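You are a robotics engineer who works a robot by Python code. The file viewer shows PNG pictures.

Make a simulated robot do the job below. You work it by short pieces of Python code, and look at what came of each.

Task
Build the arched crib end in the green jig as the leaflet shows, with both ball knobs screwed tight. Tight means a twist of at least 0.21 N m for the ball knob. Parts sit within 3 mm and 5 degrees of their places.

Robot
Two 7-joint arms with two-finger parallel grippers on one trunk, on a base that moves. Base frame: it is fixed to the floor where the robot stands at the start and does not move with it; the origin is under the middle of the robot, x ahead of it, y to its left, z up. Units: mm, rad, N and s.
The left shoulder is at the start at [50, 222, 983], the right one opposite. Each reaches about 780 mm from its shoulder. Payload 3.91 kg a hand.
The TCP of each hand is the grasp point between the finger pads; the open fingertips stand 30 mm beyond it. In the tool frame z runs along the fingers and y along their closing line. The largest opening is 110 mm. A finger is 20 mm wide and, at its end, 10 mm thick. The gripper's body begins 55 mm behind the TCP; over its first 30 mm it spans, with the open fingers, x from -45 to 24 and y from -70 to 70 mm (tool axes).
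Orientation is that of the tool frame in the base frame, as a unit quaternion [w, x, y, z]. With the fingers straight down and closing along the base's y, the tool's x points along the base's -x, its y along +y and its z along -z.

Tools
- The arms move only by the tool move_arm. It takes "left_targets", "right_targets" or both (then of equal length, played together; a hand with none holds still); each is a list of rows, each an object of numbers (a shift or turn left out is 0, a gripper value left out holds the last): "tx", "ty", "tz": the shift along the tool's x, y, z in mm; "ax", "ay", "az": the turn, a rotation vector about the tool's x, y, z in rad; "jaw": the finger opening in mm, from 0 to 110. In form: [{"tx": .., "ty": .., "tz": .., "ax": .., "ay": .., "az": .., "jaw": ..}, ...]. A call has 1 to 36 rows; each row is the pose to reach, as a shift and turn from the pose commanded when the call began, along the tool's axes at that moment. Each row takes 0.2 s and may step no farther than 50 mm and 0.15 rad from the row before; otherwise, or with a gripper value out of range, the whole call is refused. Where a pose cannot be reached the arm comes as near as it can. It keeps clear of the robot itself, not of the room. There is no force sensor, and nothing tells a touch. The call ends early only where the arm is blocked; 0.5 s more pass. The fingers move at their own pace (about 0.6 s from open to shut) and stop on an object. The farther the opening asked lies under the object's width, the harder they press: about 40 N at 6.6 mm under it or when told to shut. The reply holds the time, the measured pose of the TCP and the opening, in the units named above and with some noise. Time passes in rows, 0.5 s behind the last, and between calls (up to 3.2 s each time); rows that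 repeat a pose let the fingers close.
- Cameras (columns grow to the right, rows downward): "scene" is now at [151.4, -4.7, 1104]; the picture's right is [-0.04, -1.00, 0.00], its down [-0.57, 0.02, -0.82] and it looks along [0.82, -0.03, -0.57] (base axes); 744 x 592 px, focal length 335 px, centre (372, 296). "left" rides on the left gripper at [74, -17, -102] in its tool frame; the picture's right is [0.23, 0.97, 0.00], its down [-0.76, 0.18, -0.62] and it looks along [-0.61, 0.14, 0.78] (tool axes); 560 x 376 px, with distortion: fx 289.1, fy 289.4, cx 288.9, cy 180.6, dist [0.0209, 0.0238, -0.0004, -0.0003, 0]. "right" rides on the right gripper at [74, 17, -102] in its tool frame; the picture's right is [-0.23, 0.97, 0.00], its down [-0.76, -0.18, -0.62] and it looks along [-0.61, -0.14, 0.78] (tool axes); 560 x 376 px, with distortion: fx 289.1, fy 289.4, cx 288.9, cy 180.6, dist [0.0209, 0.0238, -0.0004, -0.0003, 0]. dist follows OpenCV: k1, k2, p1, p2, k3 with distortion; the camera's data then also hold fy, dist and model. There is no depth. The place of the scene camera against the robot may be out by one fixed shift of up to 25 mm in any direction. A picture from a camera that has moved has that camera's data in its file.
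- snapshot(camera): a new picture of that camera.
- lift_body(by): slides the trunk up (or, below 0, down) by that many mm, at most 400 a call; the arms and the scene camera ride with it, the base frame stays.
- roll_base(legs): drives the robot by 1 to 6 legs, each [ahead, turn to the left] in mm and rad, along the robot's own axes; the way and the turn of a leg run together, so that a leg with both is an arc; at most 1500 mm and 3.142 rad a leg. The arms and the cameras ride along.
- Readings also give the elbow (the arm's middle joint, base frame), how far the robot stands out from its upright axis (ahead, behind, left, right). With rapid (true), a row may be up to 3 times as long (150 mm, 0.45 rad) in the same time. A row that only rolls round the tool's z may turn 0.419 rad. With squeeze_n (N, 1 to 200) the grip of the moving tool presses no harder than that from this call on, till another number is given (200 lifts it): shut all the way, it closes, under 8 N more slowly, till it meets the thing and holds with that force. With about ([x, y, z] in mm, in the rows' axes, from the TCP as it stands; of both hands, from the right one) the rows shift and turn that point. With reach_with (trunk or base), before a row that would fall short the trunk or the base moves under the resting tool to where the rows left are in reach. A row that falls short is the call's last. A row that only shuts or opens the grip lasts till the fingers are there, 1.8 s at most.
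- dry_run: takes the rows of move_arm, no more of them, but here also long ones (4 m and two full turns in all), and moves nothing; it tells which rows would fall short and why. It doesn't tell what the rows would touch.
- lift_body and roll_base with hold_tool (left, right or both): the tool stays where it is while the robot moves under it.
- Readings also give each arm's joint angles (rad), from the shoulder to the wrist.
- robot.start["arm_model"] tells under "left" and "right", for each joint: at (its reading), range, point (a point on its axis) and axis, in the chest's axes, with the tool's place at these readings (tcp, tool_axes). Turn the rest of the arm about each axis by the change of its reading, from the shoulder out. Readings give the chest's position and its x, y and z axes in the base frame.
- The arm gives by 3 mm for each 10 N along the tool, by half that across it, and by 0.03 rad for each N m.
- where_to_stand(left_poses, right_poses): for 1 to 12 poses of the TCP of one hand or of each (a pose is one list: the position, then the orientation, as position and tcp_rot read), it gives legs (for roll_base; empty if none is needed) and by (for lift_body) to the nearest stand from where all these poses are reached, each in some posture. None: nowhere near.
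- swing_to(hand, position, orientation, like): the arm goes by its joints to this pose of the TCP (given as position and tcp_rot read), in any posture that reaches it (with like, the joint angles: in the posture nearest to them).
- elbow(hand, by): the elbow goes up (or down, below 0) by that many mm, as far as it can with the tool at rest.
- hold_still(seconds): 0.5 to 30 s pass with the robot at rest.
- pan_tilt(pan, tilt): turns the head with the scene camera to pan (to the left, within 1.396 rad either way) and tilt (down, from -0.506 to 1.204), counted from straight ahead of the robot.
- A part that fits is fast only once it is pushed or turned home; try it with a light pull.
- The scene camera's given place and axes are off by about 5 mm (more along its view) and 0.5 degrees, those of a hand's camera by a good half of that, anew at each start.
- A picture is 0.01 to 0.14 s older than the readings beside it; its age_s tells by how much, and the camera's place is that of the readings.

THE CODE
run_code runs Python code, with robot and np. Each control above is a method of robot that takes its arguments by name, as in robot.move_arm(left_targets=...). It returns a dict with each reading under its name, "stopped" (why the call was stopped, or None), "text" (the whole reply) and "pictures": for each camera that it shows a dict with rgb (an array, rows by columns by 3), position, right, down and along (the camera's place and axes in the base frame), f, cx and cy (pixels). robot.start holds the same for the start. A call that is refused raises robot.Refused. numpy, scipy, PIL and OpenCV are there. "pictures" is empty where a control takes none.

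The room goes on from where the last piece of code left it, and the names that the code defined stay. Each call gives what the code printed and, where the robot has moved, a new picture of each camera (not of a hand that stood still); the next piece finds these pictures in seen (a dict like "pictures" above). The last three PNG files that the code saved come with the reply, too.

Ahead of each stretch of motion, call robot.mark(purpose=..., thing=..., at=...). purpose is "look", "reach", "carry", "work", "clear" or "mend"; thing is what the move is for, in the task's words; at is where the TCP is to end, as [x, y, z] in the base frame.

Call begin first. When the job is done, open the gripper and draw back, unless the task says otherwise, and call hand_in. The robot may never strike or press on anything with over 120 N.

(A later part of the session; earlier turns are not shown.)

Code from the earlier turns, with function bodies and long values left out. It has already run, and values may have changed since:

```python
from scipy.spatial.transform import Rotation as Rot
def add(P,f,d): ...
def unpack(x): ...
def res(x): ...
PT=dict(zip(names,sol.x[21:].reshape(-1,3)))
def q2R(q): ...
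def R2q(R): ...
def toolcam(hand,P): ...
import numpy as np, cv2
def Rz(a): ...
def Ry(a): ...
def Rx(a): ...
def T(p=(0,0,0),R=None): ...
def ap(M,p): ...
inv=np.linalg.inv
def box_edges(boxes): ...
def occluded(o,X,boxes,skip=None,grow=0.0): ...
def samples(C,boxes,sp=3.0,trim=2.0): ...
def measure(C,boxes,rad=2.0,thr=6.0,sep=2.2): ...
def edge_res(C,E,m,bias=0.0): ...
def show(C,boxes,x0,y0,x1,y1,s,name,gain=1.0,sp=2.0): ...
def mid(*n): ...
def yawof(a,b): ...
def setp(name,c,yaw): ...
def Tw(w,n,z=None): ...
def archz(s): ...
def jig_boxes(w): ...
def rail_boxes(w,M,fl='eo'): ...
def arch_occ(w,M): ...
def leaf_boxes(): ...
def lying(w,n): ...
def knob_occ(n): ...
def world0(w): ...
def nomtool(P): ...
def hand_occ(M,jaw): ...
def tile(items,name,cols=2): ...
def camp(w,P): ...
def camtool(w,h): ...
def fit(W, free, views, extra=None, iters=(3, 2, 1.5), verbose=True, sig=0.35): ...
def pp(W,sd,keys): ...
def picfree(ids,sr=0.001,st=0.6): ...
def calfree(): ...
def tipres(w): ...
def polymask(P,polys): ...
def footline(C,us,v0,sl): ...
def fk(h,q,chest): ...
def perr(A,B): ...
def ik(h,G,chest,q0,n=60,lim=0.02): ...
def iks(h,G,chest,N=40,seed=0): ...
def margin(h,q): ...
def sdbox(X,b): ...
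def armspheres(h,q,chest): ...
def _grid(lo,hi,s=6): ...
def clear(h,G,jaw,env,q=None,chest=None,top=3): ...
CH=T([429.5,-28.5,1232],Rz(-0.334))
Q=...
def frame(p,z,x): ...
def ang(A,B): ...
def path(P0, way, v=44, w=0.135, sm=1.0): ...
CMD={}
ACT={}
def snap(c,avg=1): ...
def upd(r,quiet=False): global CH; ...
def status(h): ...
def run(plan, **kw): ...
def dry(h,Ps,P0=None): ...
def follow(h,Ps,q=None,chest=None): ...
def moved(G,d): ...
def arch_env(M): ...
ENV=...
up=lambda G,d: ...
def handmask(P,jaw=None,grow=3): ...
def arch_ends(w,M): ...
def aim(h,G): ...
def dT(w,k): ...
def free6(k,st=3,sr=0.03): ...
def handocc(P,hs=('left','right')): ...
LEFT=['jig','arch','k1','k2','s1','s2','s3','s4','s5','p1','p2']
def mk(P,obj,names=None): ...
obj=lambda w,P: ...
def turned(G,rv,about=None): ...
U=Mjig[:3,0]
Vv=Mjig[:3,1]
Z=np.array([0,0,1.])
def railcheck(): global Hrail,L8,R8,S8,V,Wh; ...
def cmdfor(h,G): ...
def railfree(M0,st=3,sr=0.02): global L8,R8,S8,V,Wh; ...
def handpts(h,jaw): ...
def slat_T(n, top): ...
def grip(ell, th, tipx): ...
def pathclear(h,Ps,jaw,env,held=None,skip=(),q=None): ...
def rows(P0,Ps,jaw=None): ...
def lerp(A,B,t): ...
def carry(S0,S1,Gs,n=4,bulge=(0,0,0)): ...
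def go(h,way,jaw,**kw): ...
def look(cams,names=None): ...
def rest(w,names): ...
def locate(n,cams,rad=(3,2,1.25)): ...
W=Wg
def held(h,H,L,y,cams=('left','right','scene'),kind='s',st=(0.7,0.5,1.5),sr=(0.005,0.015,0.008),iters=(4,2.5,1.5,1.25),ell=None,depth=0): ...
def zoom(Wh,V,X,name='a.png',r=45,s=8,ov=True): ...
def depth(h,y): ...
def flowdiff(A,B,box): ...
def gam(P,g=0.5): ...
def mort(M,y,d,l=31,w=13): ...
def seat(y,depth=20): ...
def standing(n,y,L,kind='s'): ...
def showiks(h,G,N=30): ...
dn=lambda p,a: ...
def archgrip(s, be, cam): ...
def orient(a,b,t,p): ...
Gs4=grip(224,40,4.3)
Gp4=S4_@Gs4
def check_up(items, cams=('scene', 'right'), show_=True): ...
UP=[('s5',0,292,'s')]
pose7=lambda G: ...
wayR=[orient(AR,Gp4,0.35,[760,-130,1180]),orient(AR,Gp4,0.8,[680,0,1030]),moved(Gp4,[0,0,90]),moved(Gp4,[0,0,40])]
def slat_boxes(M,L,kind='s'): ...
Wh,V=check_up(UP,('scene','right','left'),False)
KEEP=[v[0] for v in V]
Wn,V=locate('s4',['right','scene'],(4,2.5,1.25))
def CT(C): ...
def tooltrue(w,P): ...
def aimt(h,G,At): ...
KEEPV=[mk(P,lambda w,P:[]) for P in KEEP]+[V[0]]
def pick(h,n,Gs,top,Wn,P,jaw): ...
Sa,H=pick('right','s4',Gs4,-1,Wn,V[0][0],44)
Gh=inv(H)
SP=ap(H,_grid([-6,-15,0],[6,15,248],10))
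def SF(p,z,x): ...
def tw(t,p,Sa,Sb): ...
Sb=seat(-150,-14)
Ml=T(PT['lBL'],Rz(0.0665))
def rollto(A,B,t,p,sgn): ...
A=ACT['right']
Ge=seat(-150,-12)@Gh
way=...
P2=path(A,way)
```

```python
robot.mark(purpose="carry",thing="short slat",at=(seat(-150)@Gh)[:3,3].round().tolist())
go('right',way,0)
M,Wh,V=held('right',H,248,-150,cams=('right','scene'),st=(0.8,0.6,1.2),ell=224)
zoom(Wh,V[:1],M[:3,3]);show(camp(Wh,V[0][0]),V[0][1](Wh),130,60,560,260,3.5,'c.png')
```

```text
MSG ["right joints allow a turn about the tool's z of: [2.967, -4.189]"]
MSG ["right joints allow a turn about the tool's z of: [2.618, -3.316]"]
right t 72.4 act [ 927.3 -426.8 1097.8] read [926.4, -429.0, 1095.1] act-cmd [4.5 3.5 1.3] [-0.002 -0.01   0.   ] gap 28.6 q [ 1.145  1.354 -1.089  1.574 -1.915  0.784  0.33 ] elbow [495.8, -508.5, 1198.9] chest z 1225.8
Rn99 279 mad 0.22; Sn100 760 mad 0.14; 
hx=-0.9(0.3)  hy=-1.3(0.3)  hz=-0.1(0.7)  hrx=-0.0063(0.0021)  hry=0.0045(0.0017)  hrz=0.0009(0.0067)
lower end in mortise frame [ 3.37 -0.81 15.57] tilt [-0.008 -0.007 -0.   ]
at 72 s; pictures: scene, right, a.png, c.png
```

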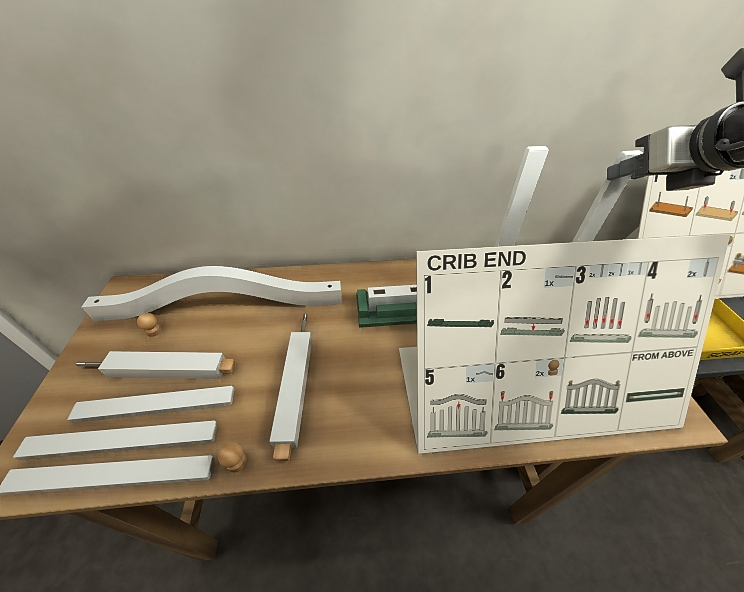

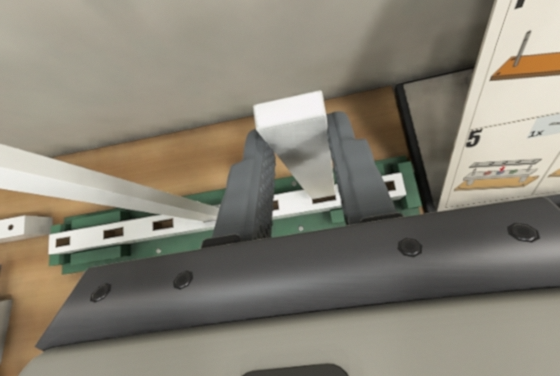

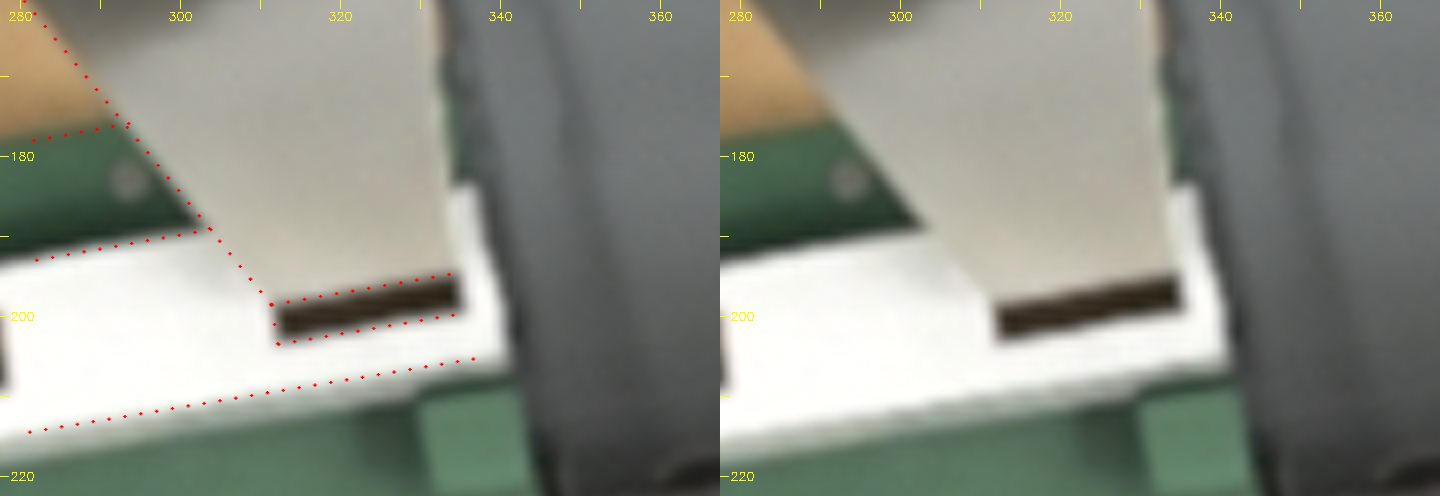

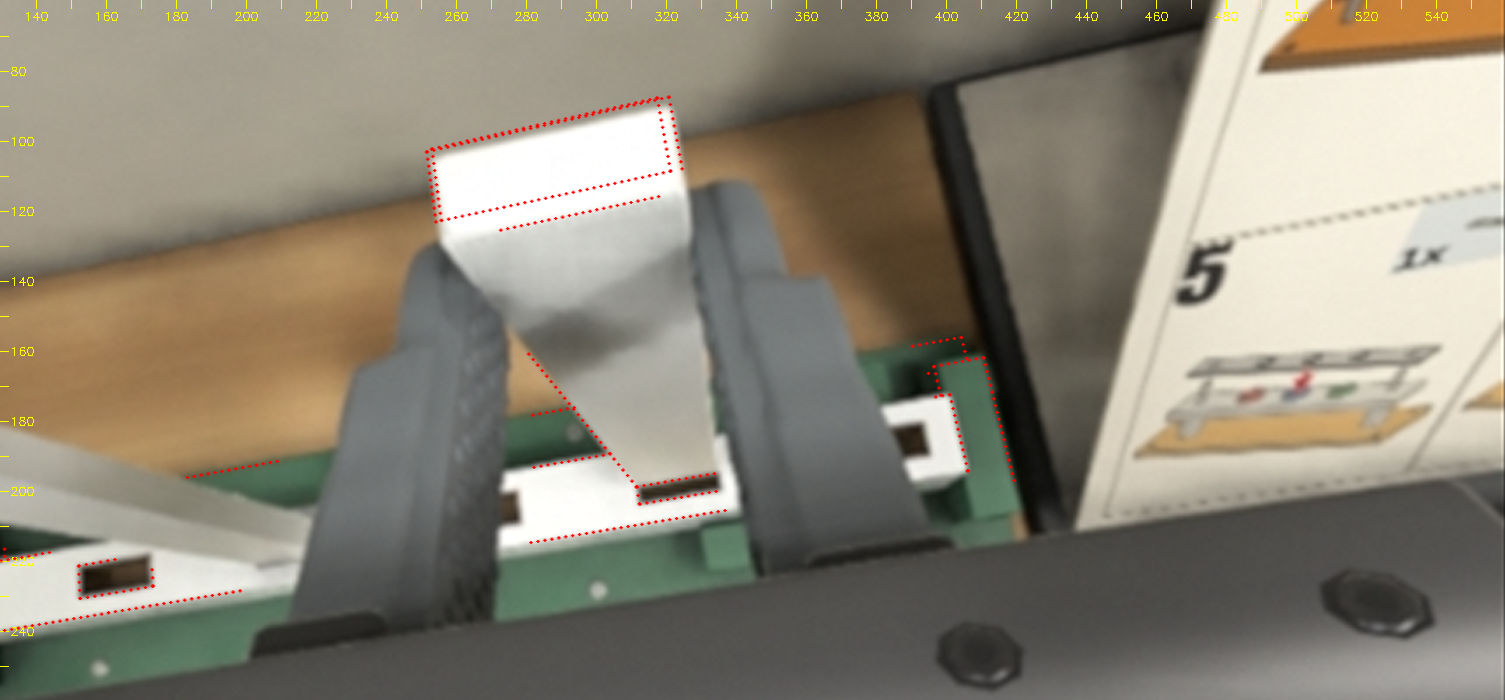

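```python
H=inv(ACT['right'])@M;Gh=inv(H)
go('right',[(seat(-150,-3)@Gh,6),(seat(-150,7)@Gh,4)],0,sm=0.4);print(depth('right',-150))
M,Wh,V=held('right',H,248,-150,cams=('right','scene'),st=(0.6,0.6,1.0),ell=224)
zoom(Wh,V[:1],M[:3,3])
```

```text
MSG ["right joints allow a turn about the tool's z of: [2.618, -3.316]"]
right t 73.9 act [ 925.4 -428.5 1074. ] read [923.3, -429.5, 1074.5] act-cmd [ 4.3  2.9 -0.2] [-0.001 -0.008 -0.002] gap 28.6 q [ 1.098  1.358 -1.107  1.566 -1.916  0.726  0.337] elbow [499.5, -507.7, 1195.7] chest z 1225.8
(array([-0.54, -0.52, -8.49]), array([ 0.   ,  0.001, -0.002]))
Rn103 297 mad 0.24; Sn104 743 mad 0.13; 
hx=-0.3(0.3)  hy=-0.7(0.3)  hz=1.1(0.6)  hrx=0.0072(0.0023)  hry=0.0069(0.0039)  hrz=0.0017(0.0069)
lower end in mortise frame [-2.38  0.36 -7.42] tilt [ 0.008  0.008 -0.   ]
at 74 s; pictures: scene, right, a.png
```

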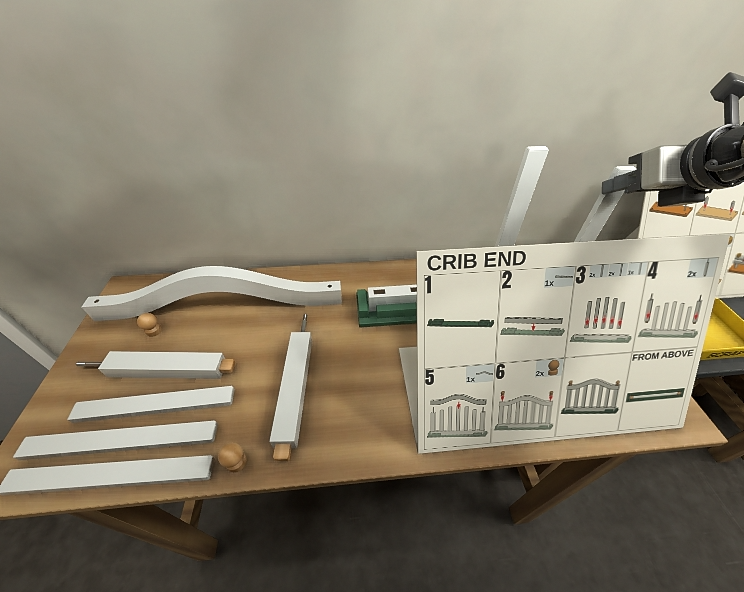

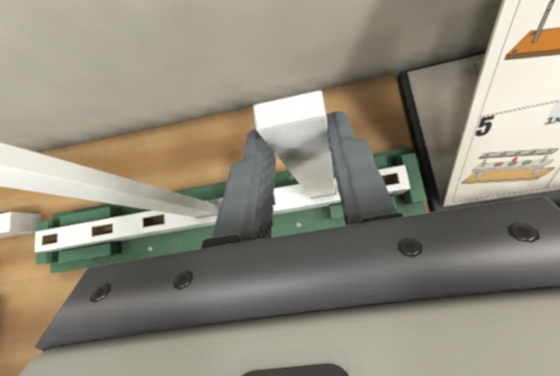

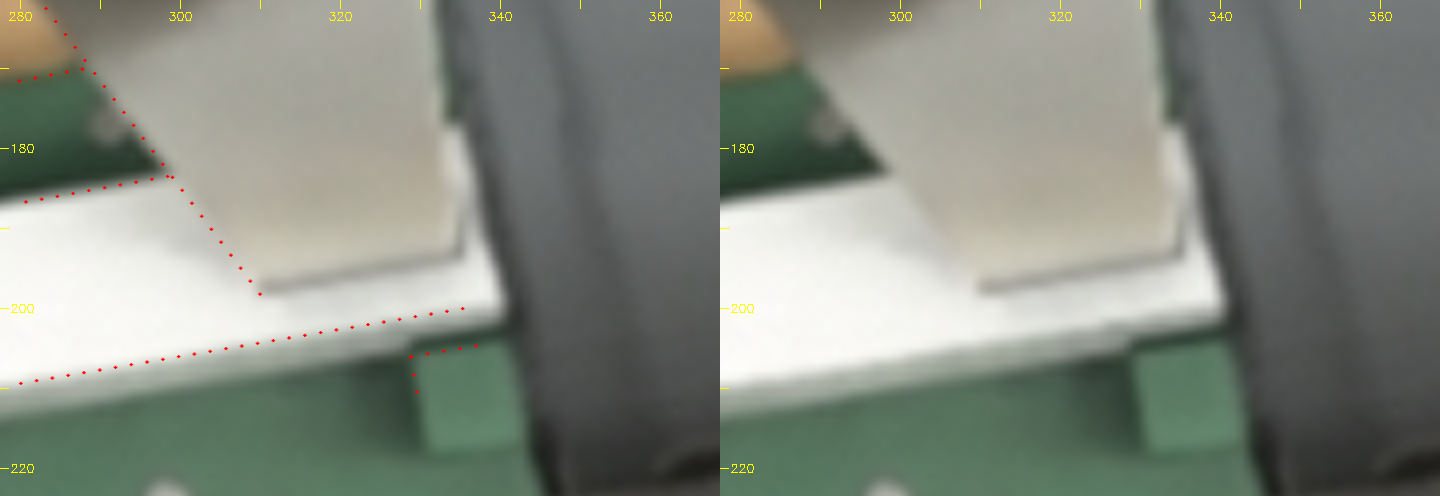

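```python
robot.mark(purpose="work",thing="short slat",at=(seat(-150)@Gh)[:3,3].round().tolist())
def seatit(h,y,to=22.5):
    C0=CMD[h].copy();d0=-depth(h,y)[0][2]
    run({h:(path(C0,[moved(C0,-(to-d0)*Z)],v=6,sm=0.3),0)});print(depth(h,y))
seatit('right',-150)
standing('s4',-150,248);UP.append(('s4',-150,248,'s'))
Gs1=grip(240,40,4.3);Gp1=slat_T('s1',-1)@Gs1;A=ACT['right']
back=moved(A,-45*U+35*Z)
way=[back,orient(A,Gp1,.12,[850,-300,1160]),orient(A,Gp1,.45,[790,-20,1120]),orient(A,Gp1,.85,[665,190,990]),moved(Gp1,[0,0,85]),moved(Gp1,[0,0,42])]
P=path(A,way);pathclear('right',P,44,ENV);print(dry('right',P+[Gp1],A))
for q,e in follow('right',P+[Gp1])[::4]: print(q,fk('right',q,CH)[1][3].round())
```

```text
MSG ["right joints allow a turn about the tool's z of: [2.618, -3.316]"]
right t 74.8 act [ 926.1 -429.4 1062.2] read [923.8, -430.3, 1060.4] act-cmd [5. 2. 2.] [ 0.001 -0.011 -0.   ] gap 28.6 q [ 1.073  1.354 -1.115  1.56  -1.932  0.691  0.351] elbow [496.4, -509.2, 1195.6] chest z 1225.9
(array([  0.73,  -0.99, -20.19]), array([ 0.003, -0.002, -0.001]))
 n 23 ikerr 0.0 margin 0.07 q [ 0.624 -0.063 -1.262  1.462 -2.404  1.027  2.894] 
 [(6.8, 'fing', 'ups4', 0), (24.7, 'body', 'leaf', 0), (31.5, 'fing', 'leaf', 10), (32.9, 'fing', 's2', 22), (33.3, 'fing', 's1', 22), (50.7, 'fing', 'ups5', 4)]
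every row is in reach
[ 1.073  1.394 -1.11   1.612 -1.935  0.697  0.377] [ 491. -512. 1200.]
[ 1.234  1.356 -0.994  1.982 -2.001  1.211  0.847] [ 504. -508. 1210.]
[ 1.35   0.864 -1.029  2.026 -2.016  1.678  1.527] [ 619. -422. 1191.]
[ 1.318  0.385 -1.081  1.843 -2.     1.767  2.123] [ 677. -295. 1164.]
[ 1.067  0.083 -1.135  1.727 -2.127  1.569  2.642] [ 656. -208. 1089.]
[ 0.691 -0.059 -1.234  1.554 -2.378  1.146  2.928] [ 581. -174. 1002.]
at 75 s; pictures: scene, right
```

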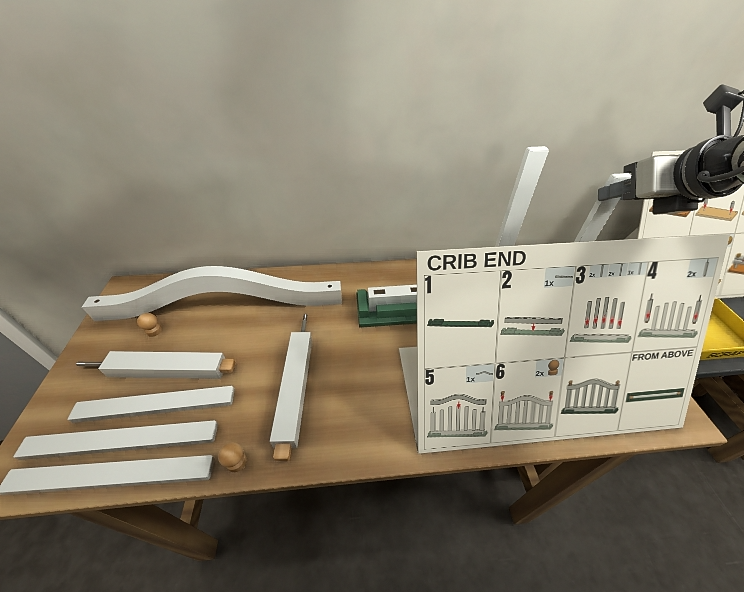

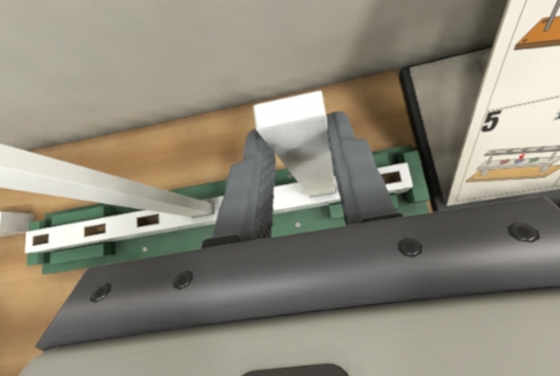

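```python
def release_go(h,way,jaw,jaw2=None,lift=1.5):
    C=moved(CMD[h],lift*Z);w2=[aim(h,it) if isinstance(it,np.ndarray) else (aim(h,it[0]),)+tuple(it[1:]) for it in way]
    Ps=[C,C]+path(C,w2);J=[jaw]*len(Ps)
    if jaw2: J[8:]=[jaw2]*(len(Ps)-8)
    return run({h:(Ps,J)})
robot.mark(purpose="reach",thing="medium slat",at=Gp1[:3,3].round().tolist())
release_go('right',way,46,41)
Wh,V=check_up(UP,('scene','left'),False)
Wn,V=locate('s1',['right','scene','left'],(4,2.5,1.25));print(clear('right',ACT['right'],41,ENV,Q['right'],CH))
print(clear('right',Gp1,41,ENV,top=5))
show(camp(Wn,V[0][0]),V[0][1](Wn),60,0,520,280,3,'a.png')
```

```text
MSG ["right joints allow a turn about the tool's z of: [0.175, -6.283]"]
right t 80.2 act [612.3 228.7 862.4] read [609.8, 226.5, 862.8] act-cmd [ 0.9  1.  -2.4] [-0.002 -0.003 -0.   ] gap 40.6 q [ 0.593 -0.052 -1.253  1.475 -2.421  1.016  2.875] elbow [554.4, -178.6, 985.2] chest z 1225.5
Sn109 599 mad 0.15; Ln110 374 mad 0.15; 
s5 foot [-0.1 -0.1  0.8] top [ 0.2 -0.5  0.8] yaw 0.003 sd z 1.2 rx 0.0056 ry 0.0084
s4 foot [-0.  -0.  -0.2] top [ 1.9 -1.8 -0.2] yaw 0.000 sd z 1.3 rx 0.0093 ry 0.0097
Rn111 423 mad 0.16; Sn112 430 mad 0.14; Ln113 363 mad 0.13; 
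moved by [-0.0258, 0.3183, 0.0011]
Rn111_0=0.0007(0.0005)  Rn111_1=-0.0001(0.0005)  Rn111_2=-0.0011(0.0006)  Rn111_3=-0.4(0.1)  Rn111_4=-0.9(0.2)  Rn111_5=0.6(0.1)  b_Rn111=0.2(0.0)
[(28.4, 'fing', 's1'), (30.2, 'fing', 's2'), (35.4, 'fing', 'k1')]
[(1.4, 'fing', 'table'), (5.3, 'fing', 's1'), (5.5, 'fing', 's2'), (8.5, 'body', 'k1'), (12.2, 'fing', 'k1')]
at 80 s; pictures: scene, right, a.png
```

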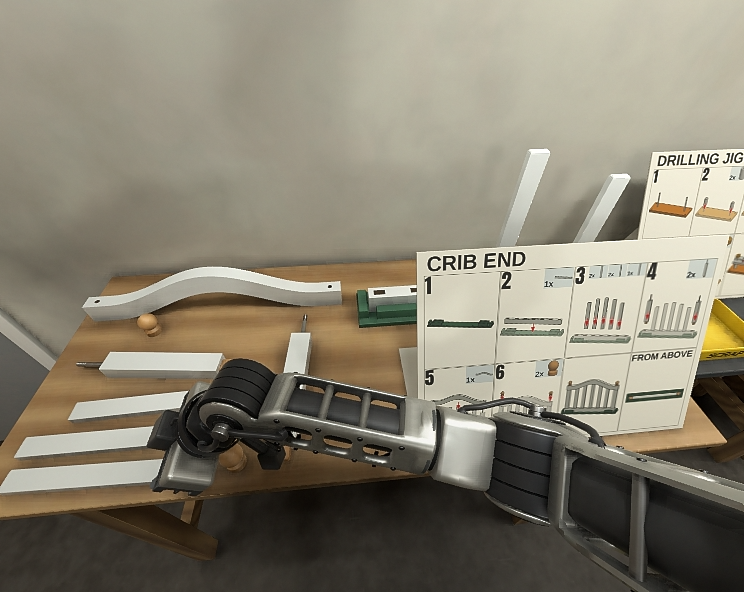

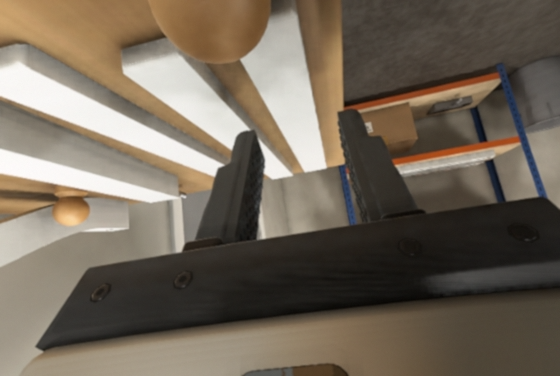

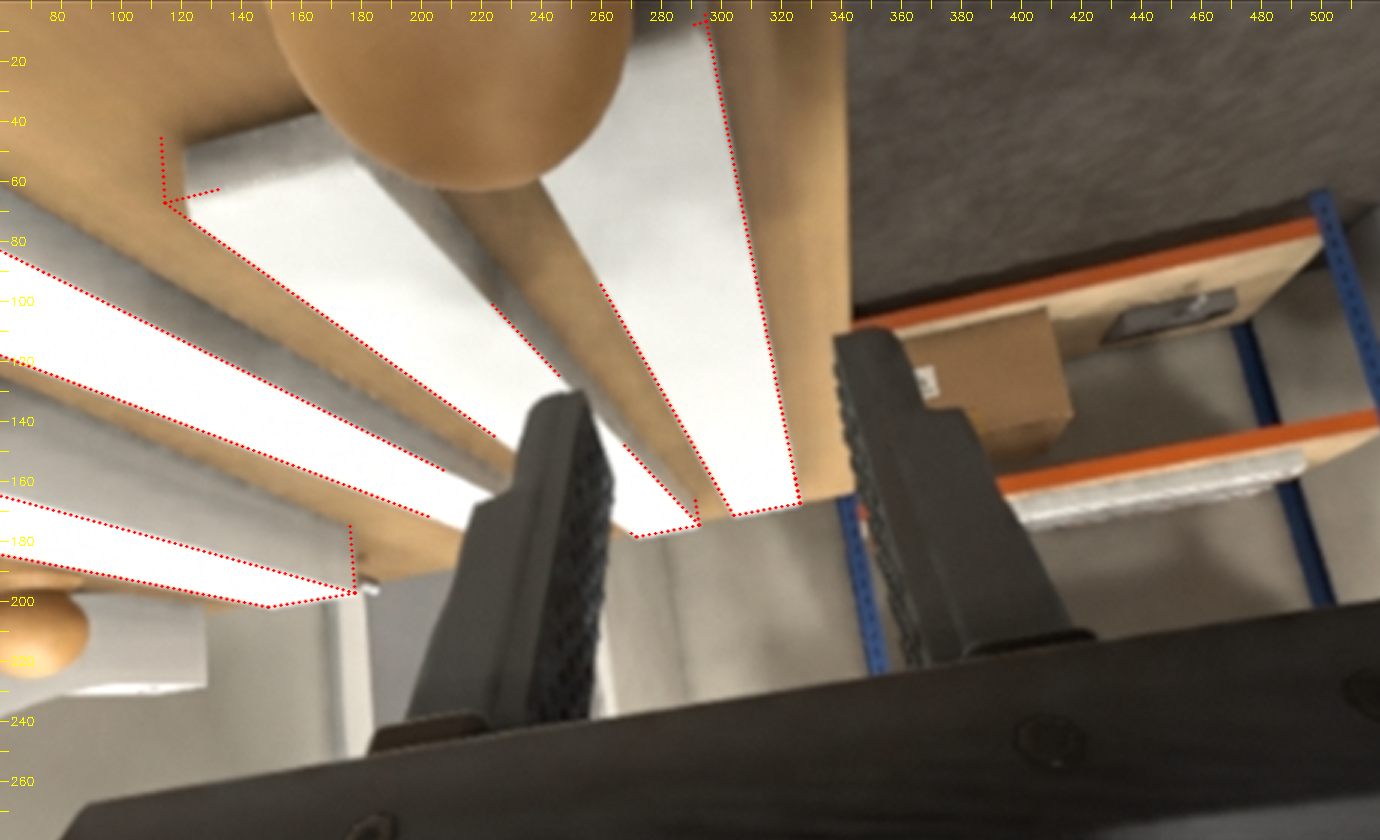

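```python
KEEPV.append(V[0])
Sa,H=pick('right','s1',Gs1,-1,Wn,V[0][0],41);Gh=inv(H)
LEFT.remove('s1');del ENV['s1']
SP=ap(H,_grid([-6,-15,0],[6,15,280],10))
A=ACT['right'];Ge=seat(-75,-12)@Gh
way=[moved(A,[0,0,70]),orient(A,Ge,.2,[665,185,990]),orient(A,Ge,.55,[780,60,1090]),orient(A,Ge,.9,[855,-130,1155]),moved(Ge,-55*U+40*Z+25*Vv),(moved(Ge,14*Z),28),(Ge,14)]
P2=path(A,way);pathclear('right',P2[1:],30,ENV,SP,skip=('table',));print(dry('right',P2,A))
```

```text
MSG ["right joints allow a turn about the tool's z of: [0.349, -6.283]"]
right t 81.5 act [616.8 232.4 825.2] read [616.7, 229.3, 825.4] act-cmd [ 0.8  2.4 -1.4] [-0.003 -0.006 -0.   ] gap 40.6 q [ 0.585 -0.075 -1.283  1.33  -2.391  0.913  2.803] elbow [553.8, -169.3, 984.9] chest z 1225.6
err [-0.033  1.387  0.985 -0.271 -0.897 -0.056]
MSG ["right joints allow a turn about the tool's z of: [0.349, -6.283]"]
right t 82.1 act [618.4 231.2 825.6] read [617.9, 228.6, 826.8] act-cmd [ 2.5  1.2 -1. ] [-0.003 -0.007  0.   ] gap 28.9 q [ 0.585 -0.073 -1.281  1.335 -2.391  0.915  2.803] elbow [549.2, -171.4, 986.2] chest z 1225.6
 n 25 ikerr 0.0 margin 0.1 q [ 1.319  1.304 -1.244  1.762 -2.09   0.908  0.628] 
 [(11.8, 'held', 'leaf', 14), (12.1, 'held', 'rail', 24), (16.2, 'held', 'k1', 0), (28.8, 'fing', 'ups5', 21), (33.3, 'held', 's2', 0), (34.8, 'fing', 's2', 0)]
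every row is in reach
at 82 s; pictures: scene, right
```

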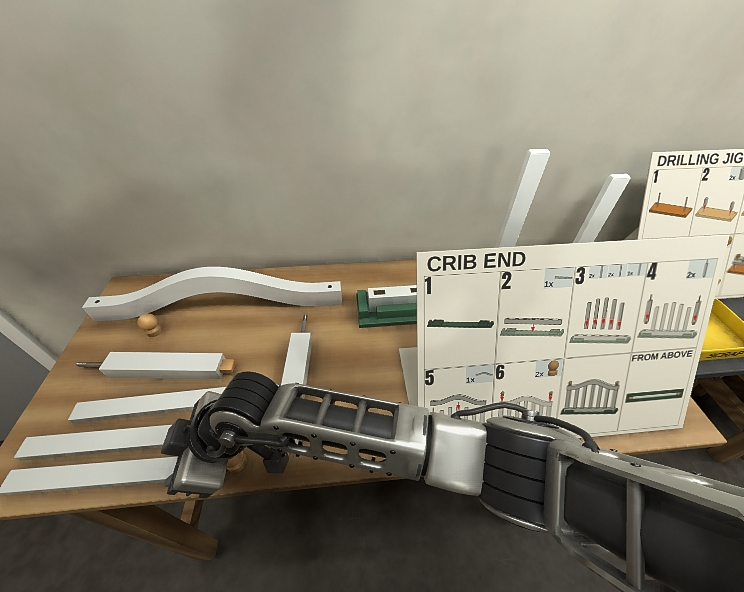

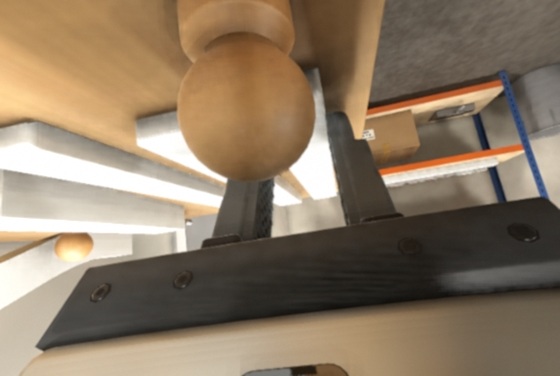

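```python
Rk1=snap('right')
way=[moved(A,[0,4,75]),orient(A,Ge,.25,[690,200,1000]),orient(A,Ge,.6,[810,110,1090]),orient(A,Ge,1,[850,-90,1155]),moved(Ge,-60*U+42*Z+12*Vv),(moved(Ge,14*Z),28),(Ge,14)]
P2=path(A,way);pathclear('right',P2[1:],30,ENV,SP,skip=('table',));d=dry('right',P2,A);print(d)
assert d=='every row is in reach'
robot.mark(purpose="carry",thing="medium slat",at=(seat(-75)@Gh)[:3,3].round().tolist())
```

```text
n 28 ikerr 0.0 margin 0.1 q [ 1.439  1.312 -1.388  1.762 -2.077  0.879  0.649] 
 [(12.1, 'held', 'rail', 27), (19.0, 'held', 'k1', 0), (30.5, 'fing', 'ups5', 26), (33.1, 'held', 'leaf', 16), (33.6, 'held', 's2', 0), (34.8, 'fing', 's2', 0)]
every row is in reach
at 82 s; pictures: scene
```

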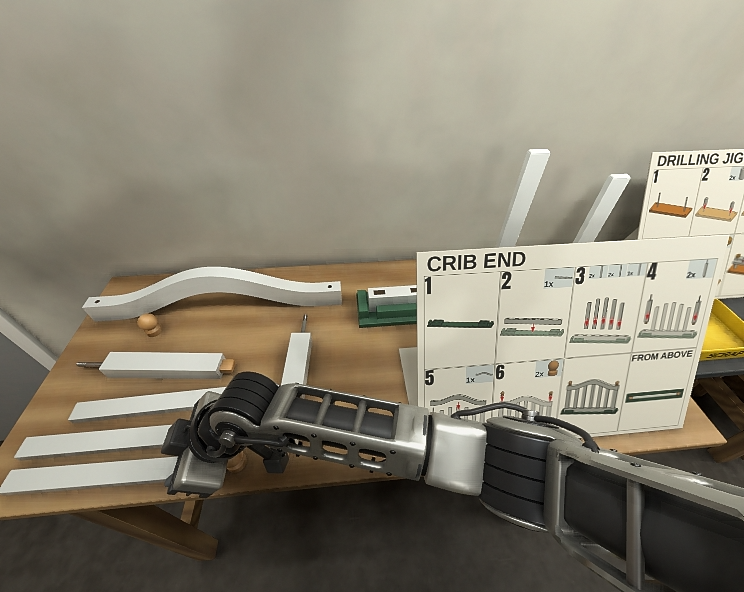

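```python
go('right',way,0)
M,Wh,V=held('right',H,280,-75,cams=('right','scene'),st=(0.8,0.6,1.2),ell=240)
zoom(Wh,V[:1],M[:3,3])
```

```text
MSG ["right joints allow a turn about the tool's z of: [2.443, -3.665]"]
right t 88.3 act [ 919.8 -353.  1113.5] read [918.9, -354.8, 1111.9] act-cmd [4.  2.7 0.8] [ 0.002 -0.009 -0.   ] gap 29.0 q [ 1.363  1.3   -1.311  1.752 -2.098  0.885  0.648] elbow [519.8, -500.8, 1212.6] chest z 1229.3
Rn121 343 mad 0.19; Sn122 600 mad 0.15; 
hx=-0.4(0.3)  hy=-1.2(0.3)  hz=-0.7(0.5)  hrx=-0.0105(0.0017)  hry=0.0051(0.0016)  hrz=0.0024(0.0061)
lower end in mortise frame [ 1.49 -1.96 13.33] tilt [-0.008 -0.001 -0.005]
at 88 s; pictures: scene, right, a.png
```

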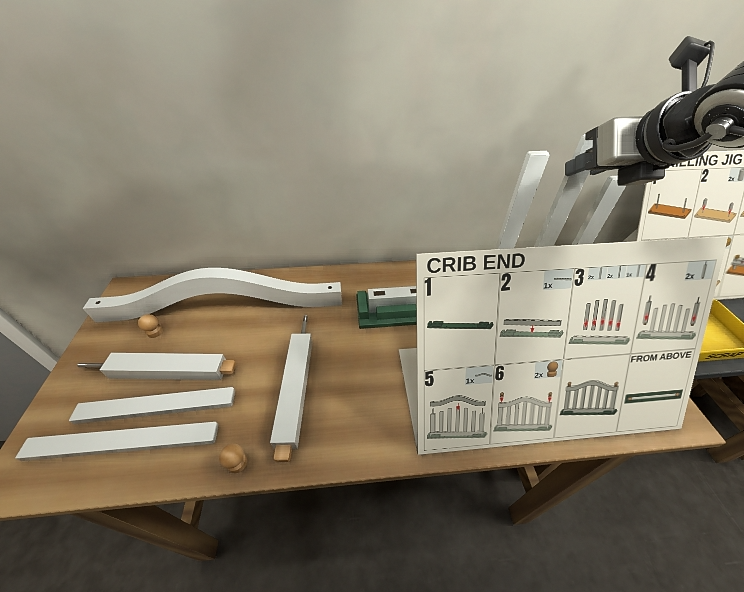

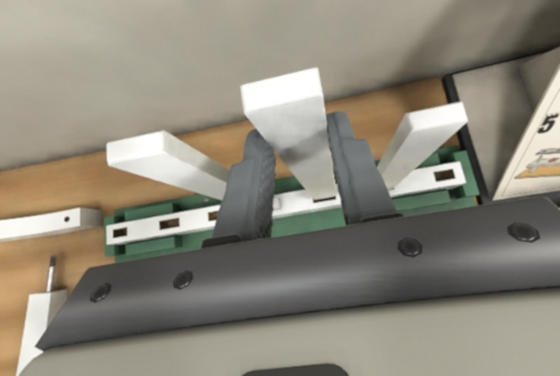

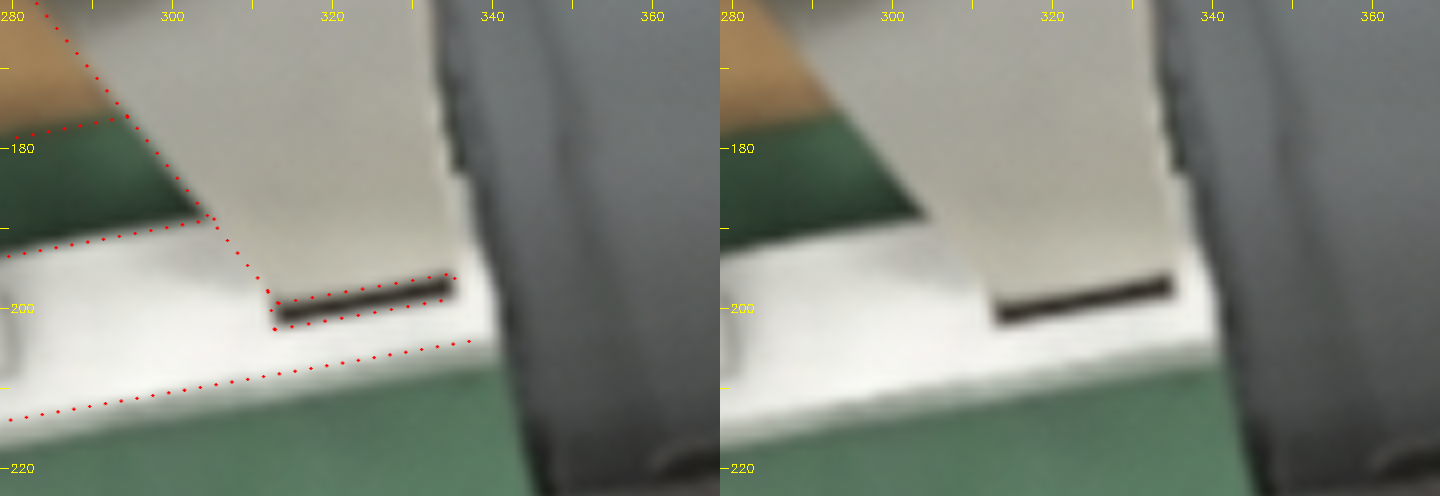

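```python
def insert(h,y,M):
    global H,Gh
    H=inv(ACT[h])@M;Gh=inv(H)
    go(h,[(seat(y,-3)@Gh,6),(seat(y,7)@Gh,4)],0,sm=0.4);d=depth(h,y);print(d)
    if d[0][2]<-5.5 and np.abs(d[1]).max()<0.012:
        robot.mark(purpose="work",thing="slat",at=(seat(y)@Gh)[:3,3].round().tolist());seatit(h,y);return True
    print('NOT IN')
ok=insert('right',-75,M)
standing('s1',-75,280);UP.append(('s1',-75,280,'s'))
Gs1=grip(240,40,4.3);Gp1=slat_T('s2',-1)@Gs1;A=ACT['right']
back=moved(A,-50*U+38*Z)
way=[back,orient(A,Gp1,.12,[835,-250,1175]),orient(A,Gp1,.45,[785,-10,1125]),orient(A,Gp1,.85,[700,195,990]),moved(Gp1,[0,0,85]),moved(Gp1,[0,0,42])]
P=path(A,way);pathclear('right',P,44,ENV);print(dry('right',P+[Gp1],A));print(clear('right',Gp1,42,ENV,top=5))
```

```text
MSG ["right joints allow a turn about the tool's z of: [2.443, -3.665]"]
right t 89.8 act [ 918.5 -353.3 1092.8] read [916.5, -355.0, 1091.3] act-cmd [4.  2.7 0.4] [ 0.004 -0.009  0.   ] gap 29.0 q [ 1.318  1.307 -1.325  1.754 -2.122  0.827  0.668] elbow [514.7, -501.6, 1215.2] chest z 1229.3
(array([ 0.15,  0.56, -7.4 ]), array([ 0.002, -0.001,  0.001]))
MSG ["right joints allow a turn about the tool's z of: [2.269, -3.84]"]
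right t 90.9 act [ 917.7 -354.3 1079.1] read [915.8, -354.9, 1079.3] act-cmd [3.1 1.7 1.8] [ 0.002 -0.011  0.001] gap 29.0 q [ 1.288  1.306 -1.333  1.751 -2.155  0.792  0.691] elbow [518.6, -500.4, 1210.2] chest z 1229.4
(array([ -0.35,  -0.95, -21.05]), array([-0.   , -0.002,  0.002]))
 n 22 ikerr 0.0 margin 0.18 q [ 0.797 -0.097 -1.321  1.235 -2.159  0.908  2.762] 
 [(6.7, 'fing', 'ups1', 0), (27.6, 'fing', 'ups5', 0), (33.3, 'fing', 's2', 21), (34.1, 'fing', 's3', 21), (38.9, 'fing', 'leaf', 9), (61.1, 'arm', 'leaf', 17)]
every row is in reach
[(1.4, 'fing', 'table'), (5.9, 'fing', 's2'), (8.4, 'fing', 's3'), (8.5, 'body', 'k1'), (17.4, 'fing', 'k1')]
at 91 s; pictures: scene, right
```

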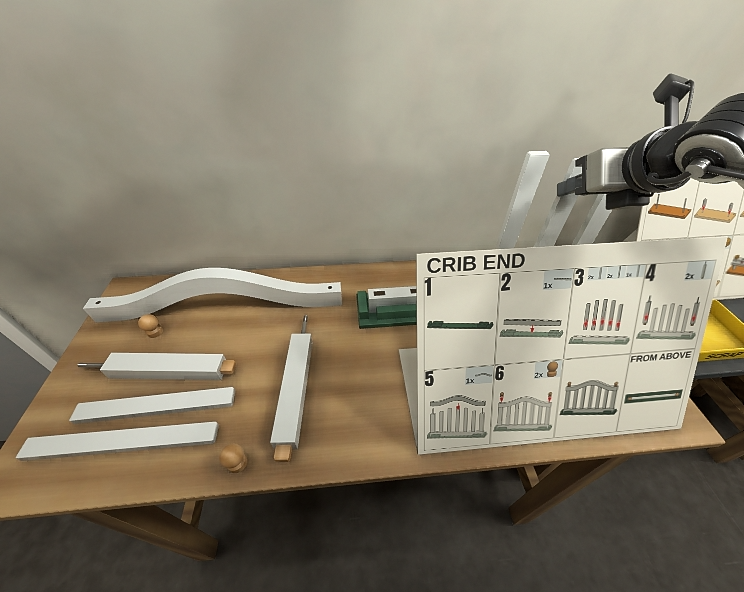

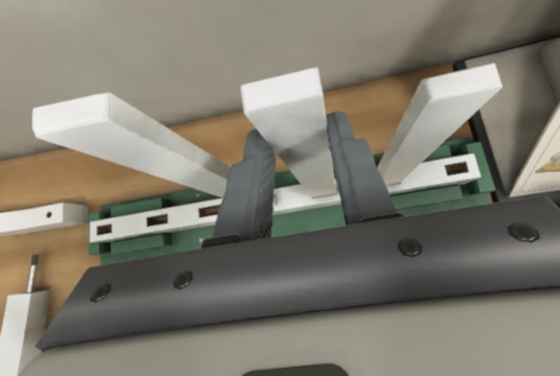

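```python
robot.mark(purpose="reach",thing="second medium slat",at=Gp1[:3,3].round().tolist())
release_go('right',way,46,43,lift=1.0)
Wn,V=locate('s2',['right','scene','left'],(4,2.5,1.25));print(clear('right',ACT['right'],43,ENV,Q['right'],CH,5))
KEEPV.append(V[0])
Sa,H=pick('right','s2',Gs1,-1,Wn,V[0][0],43);Gh=inv(H)
LEFT.remove('s2');del ENV['s2']
SP=ap(H,_grid([-6,-15,0],[6,15,280],10))
A=ACT['right'];Ge=seat(75,-12)@Gh
way=[moved(A,[0,4,75]),orient(A,Ge,.25,[720,200,1000]),orient(A,Ge,.62,[825,110,1090]),orient(A,Ge,1,[868,-80,1145]),moved(Ge,-22*U+28*Z+12*Vv),(moved(Ge,12*Z),28),(Ge,14)]
P2=path(A,way);pathclear('right',P2[1:],30,ENV,SP,skip=('table',));print(dry('right',P2,A))
```

```text
MSG ["right joints allow a turn about the tool's z of: [0.524, -5.934]"]
right t 96.4 act [664.9 238.5 864.1] read [665.8, 238.0, 864.0] act-cmd [ 0.2  0.3 -0.9] [0.001 0.003 0.002] gap 42.6 q [ 0.841 -0.072 -1.391  1.251 -2.1    0.85   2.789] elbow [608.5, -164.8, 1029.4] chest z 1226.3
Rn129 413 mad 0.15; Sn130 269 mad 0.12; Ln131 244 mad 0.15; 
moved by [-0.2214, 0.2668, 0.0005]
Rn129_0=0.0000(0.0005)  Rn129_1=-0.0015(0.0005)  Rn129_2=-0.0008(0.0006)  Rn129_3=0.6(0.1)  Rn129_4=-1.6(0.1)  Rn129_5=0.6(0.1)  b_Rn129=0.2(0.0)
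[(30.2, 'fing', 's2'), (33.0, 'fing', 's3'), (40.8, 'fing', 'table'), (41.2, 'fing', 'k1'), (47.2, 'body', 'k1')]
MSG ["right joints allow a turn about the tool's z of: [0.524, -5.76]"]
right t 97.7 act [668.8 243.4 823.8] read [668.6, 241.7, 825.7] act-cmd [ 2.   1.9 -1.4] [-0.003 -0.001  0.004] gap 42.6 q [ 0.799 -0.126 -1.408  1.093 -2.079  0.782  2.681] elbow [593.0, -149.0, 1027.9] chest z 1226.3
err [ 1.904  1.565 -0.476 -1.264 -1.057  0.437]
MSG ["right joints allow a turn about the tool's z of: [0.524, -5.76]"]
right t 98.5 act [668.7 243.5 824. ] read [668.5, 241.8, 826.1] act-cmd [ 1.9  2.  -1.1] [-0.003 -0.001  0.004] gap 28.9 q [ 0.799 -0.126 -1.408  1.094 -2.079  0.782  2.683] elbow [593.0, -149.0, 1027.9] chest z 1226.3
 n 23 ikerr 0.0 margin 0.17 q [ 1.676  1.002 -1.684  1.908 -2.313  1.074  1.168] 
 [(12.1, 'held', 'rail', 22), (30.3, 'fing', 'ups5', 22), (32.9, 'held', 'k1', 0), (35.9, 'fing', 's3', 0), (37.2, 'held', 's3', 0), (45.0, 'held', 'ups5', 22)]
every row is in reach
at 99 s; pictures: scene, right
```

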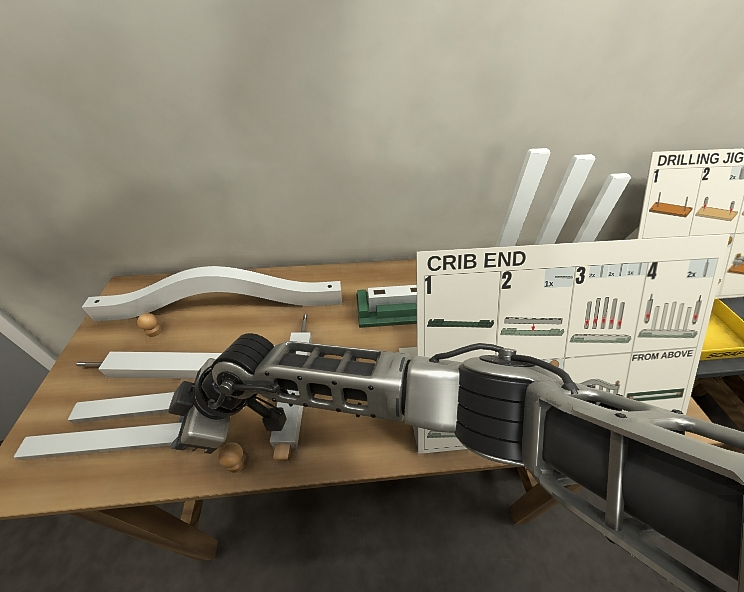

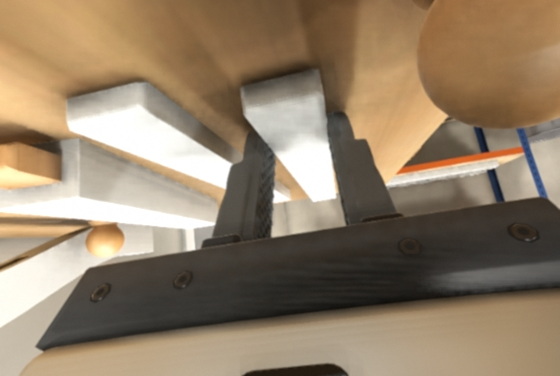

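```python
robot.mark(purpose="carry",thing="second medium slat",at=(seat(75)@Gh)[:3,3].round().tolist())
go('right',way,0)
M,Wh,V=held('right',H,280,75,cams=('right','scene'),st=(0.8,0.6,1.2),ell=240)
zoom(Wh,V[:1],M[:3,3])
```

```text
MSG ["right joints allow a turn about the tool's z of: [2.618, -4.538]"]
right t 103.7 act [ 910.1 -204.5 1110.7] read [907.9, -205.7, 1110.9] act-cmd [ 3.1  2.2 -0.7] [ 0.003 -0.003 -0.001] gap 28.9 q [ 1.667  1.002 -1.674  1.901 -2.311  1.068  1.161] elbow [590.9, -448.5, 1242.8] chest z 1227.2
Rn138 198 mad 0.15; Sn139 434 mad 0.15; 
hx=0.2(0.3)  hy=-0.4(0.3)  hz=-0.3(0.6)  hrx=-0.0047(0.0018)  hry=0.0035(0.0016)  hrz=0.0052(0.0062)
lower end in mortise frame [ 0.51  0.13 12.08] tilt [0.001 0.004 0.003]
at 104 s; pictures: scene, right, a.png
```

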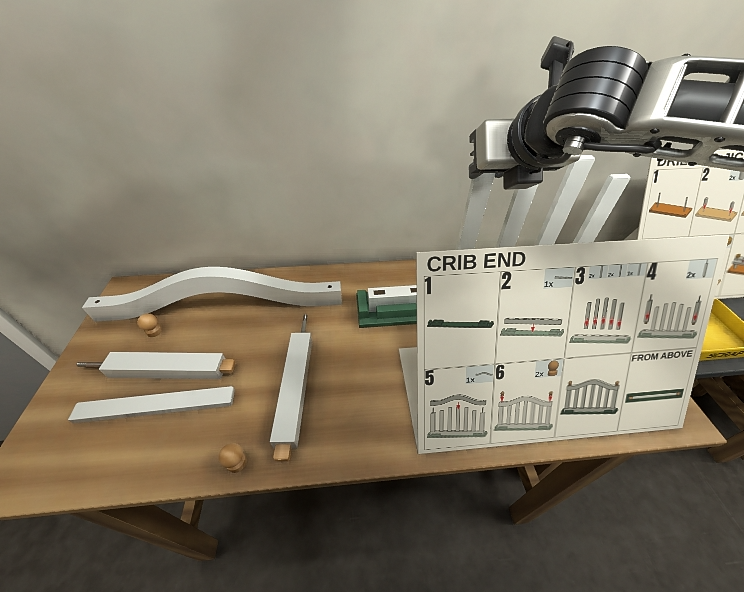

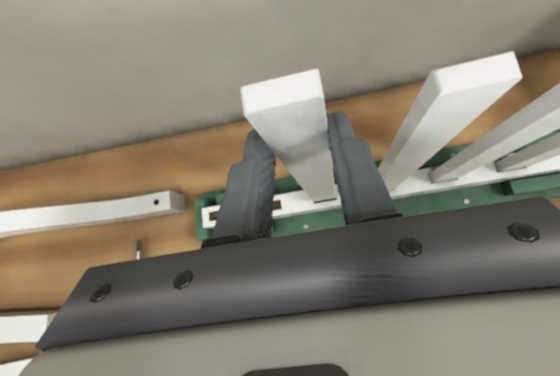

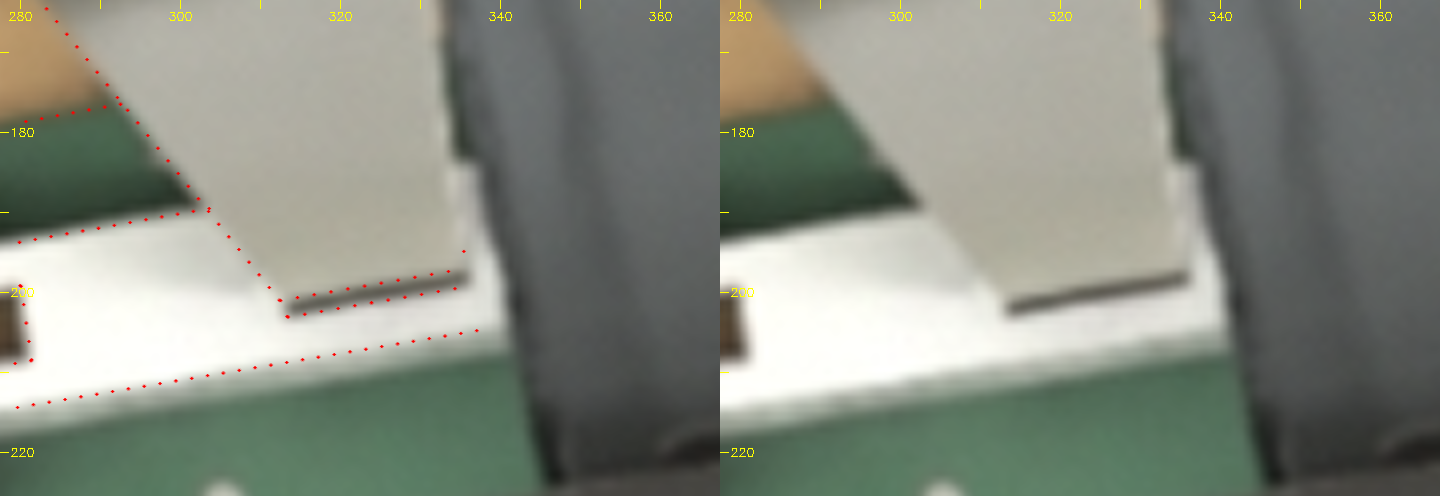

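```python
ok=insert('right',75,moved(M,-0.4*U))
standing('s2',75,280);UP.append(('s2',75,280,'s'))
Gs1=grip(224,40,4.3);Gp1=slat_T('s3',-1)@Gs1;A=ACT['right']
back=moved(A,-48*U+38*Z)
way=[back,orient(A,Gp1,.15,[835,-110,1160]),orient(A,Gp1,.5,[795,50,1100]),orient(A,Gp1,.88,[745,185,985]),moved(Gp1,[0,0,85]),moved(Gp1,[0,0,42])]
P=path(A,way);q=pathclear('right',P+[Gp1],40,ENV);print(dry('right',P+[Gp1],A));print(clear('right',Gp1,40,ENV,q,CH,top=8))
for q,e in follow('right',P+[Gp1])[::3]: print(q,fk('right',q,CH)[1][3].round())
```

```text
MSG ["right joints allow a turn about the tool's z of: [2.618, -4.538]"]
right t 105.0 act [ 909.3 -203.2 1091.6] read [907.8, -204.6, 1091.9] act-cmd [ 3.3  3.3 -0.6] [ 0.004 -0.     0.002] gap 28.9 q [ 1.623  1.    -1.682  1.901 -2.363  1.044  1.192] elbow [593.1, -448.7, 1232.4] chest z 1227.2
(array([-0.39,  1.57, -6.96]), array([0.002, 0.003, 0.003]))
MSG ["right joints allow a turn about the tool's z of: [2.618, -4.712]"]
right t 106.0 act [ 909.3 -204.4 1078.3] read [908.7, -204.5, 1077.8] act-cmd [3.3 2.1 1.7] [ 0.004 -0.002  0.001] gap 28.9 q [ 1.604  0.997 -1.709  1.894 -2.402  1.018  1.223] elbow [594.3, -452.8, 1231.2] chest z 1229.7
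(array([ -0.15,   0.22, -20.2 ]), array([0.001, 0.001, 0.002]))
 n 21 ikerr 0.0 margin 0.31 q [ 0.9   -0.096 -1.421  0.925 -1.767  0.76   2.389] 
 [(1.4, 'fing', 'table', 20), (4.4, 'fing', 'p1', 20), (4.7, 'fing', 'ups2', 0), (28.4, 'fing', 'ups5', 0), (32.8, 'arm', 'leaf', 17), (32.9, 'fing', 's3', 19)]
every row is in reach
[(1.4, 'fing', 'table'), (4.4, 'fing', 'p1'), (4.8, 'fing', 's3'), (21.5, 'cam', 'p2'), (38.4, 'arm', 'leaf'), (38.8, 'body', 'k1'), (47.1, 'body', 'p2'), (48.4, 'cam', 'table')]
[ 1.616  1.019 -1.704  1.946 -2.402  1.05   1.239] [ 592. -454. 1235.]
[ 1.747  0.888 -1.593  2.064 -2.143  1.371  1.445] [ 617. -426. 1265.]
[ 1.717  0.566 -1.508  1.874 -1.92   1.508  1.821] [ 666. -344. 1269.]
[ 1.608  0.328 -1.452  1.662 -1.805  1.476  2.136] [ 687. -276. 1243.]
[ 1.44   0.18  -1.422  1.507 -1.778  1.331  2.402] [ 688. -232. 1194.]
[ 1.236  0.056 -1.402  1.349 -1.797  1.108  2.605] [ 673. -197. 1135.]
[ 0.984 -0.033 -1.416  1.114 -1.81   0.837  2.564] [ 636. -174. 1068.]
at 106 s; pictures: scene, right
```

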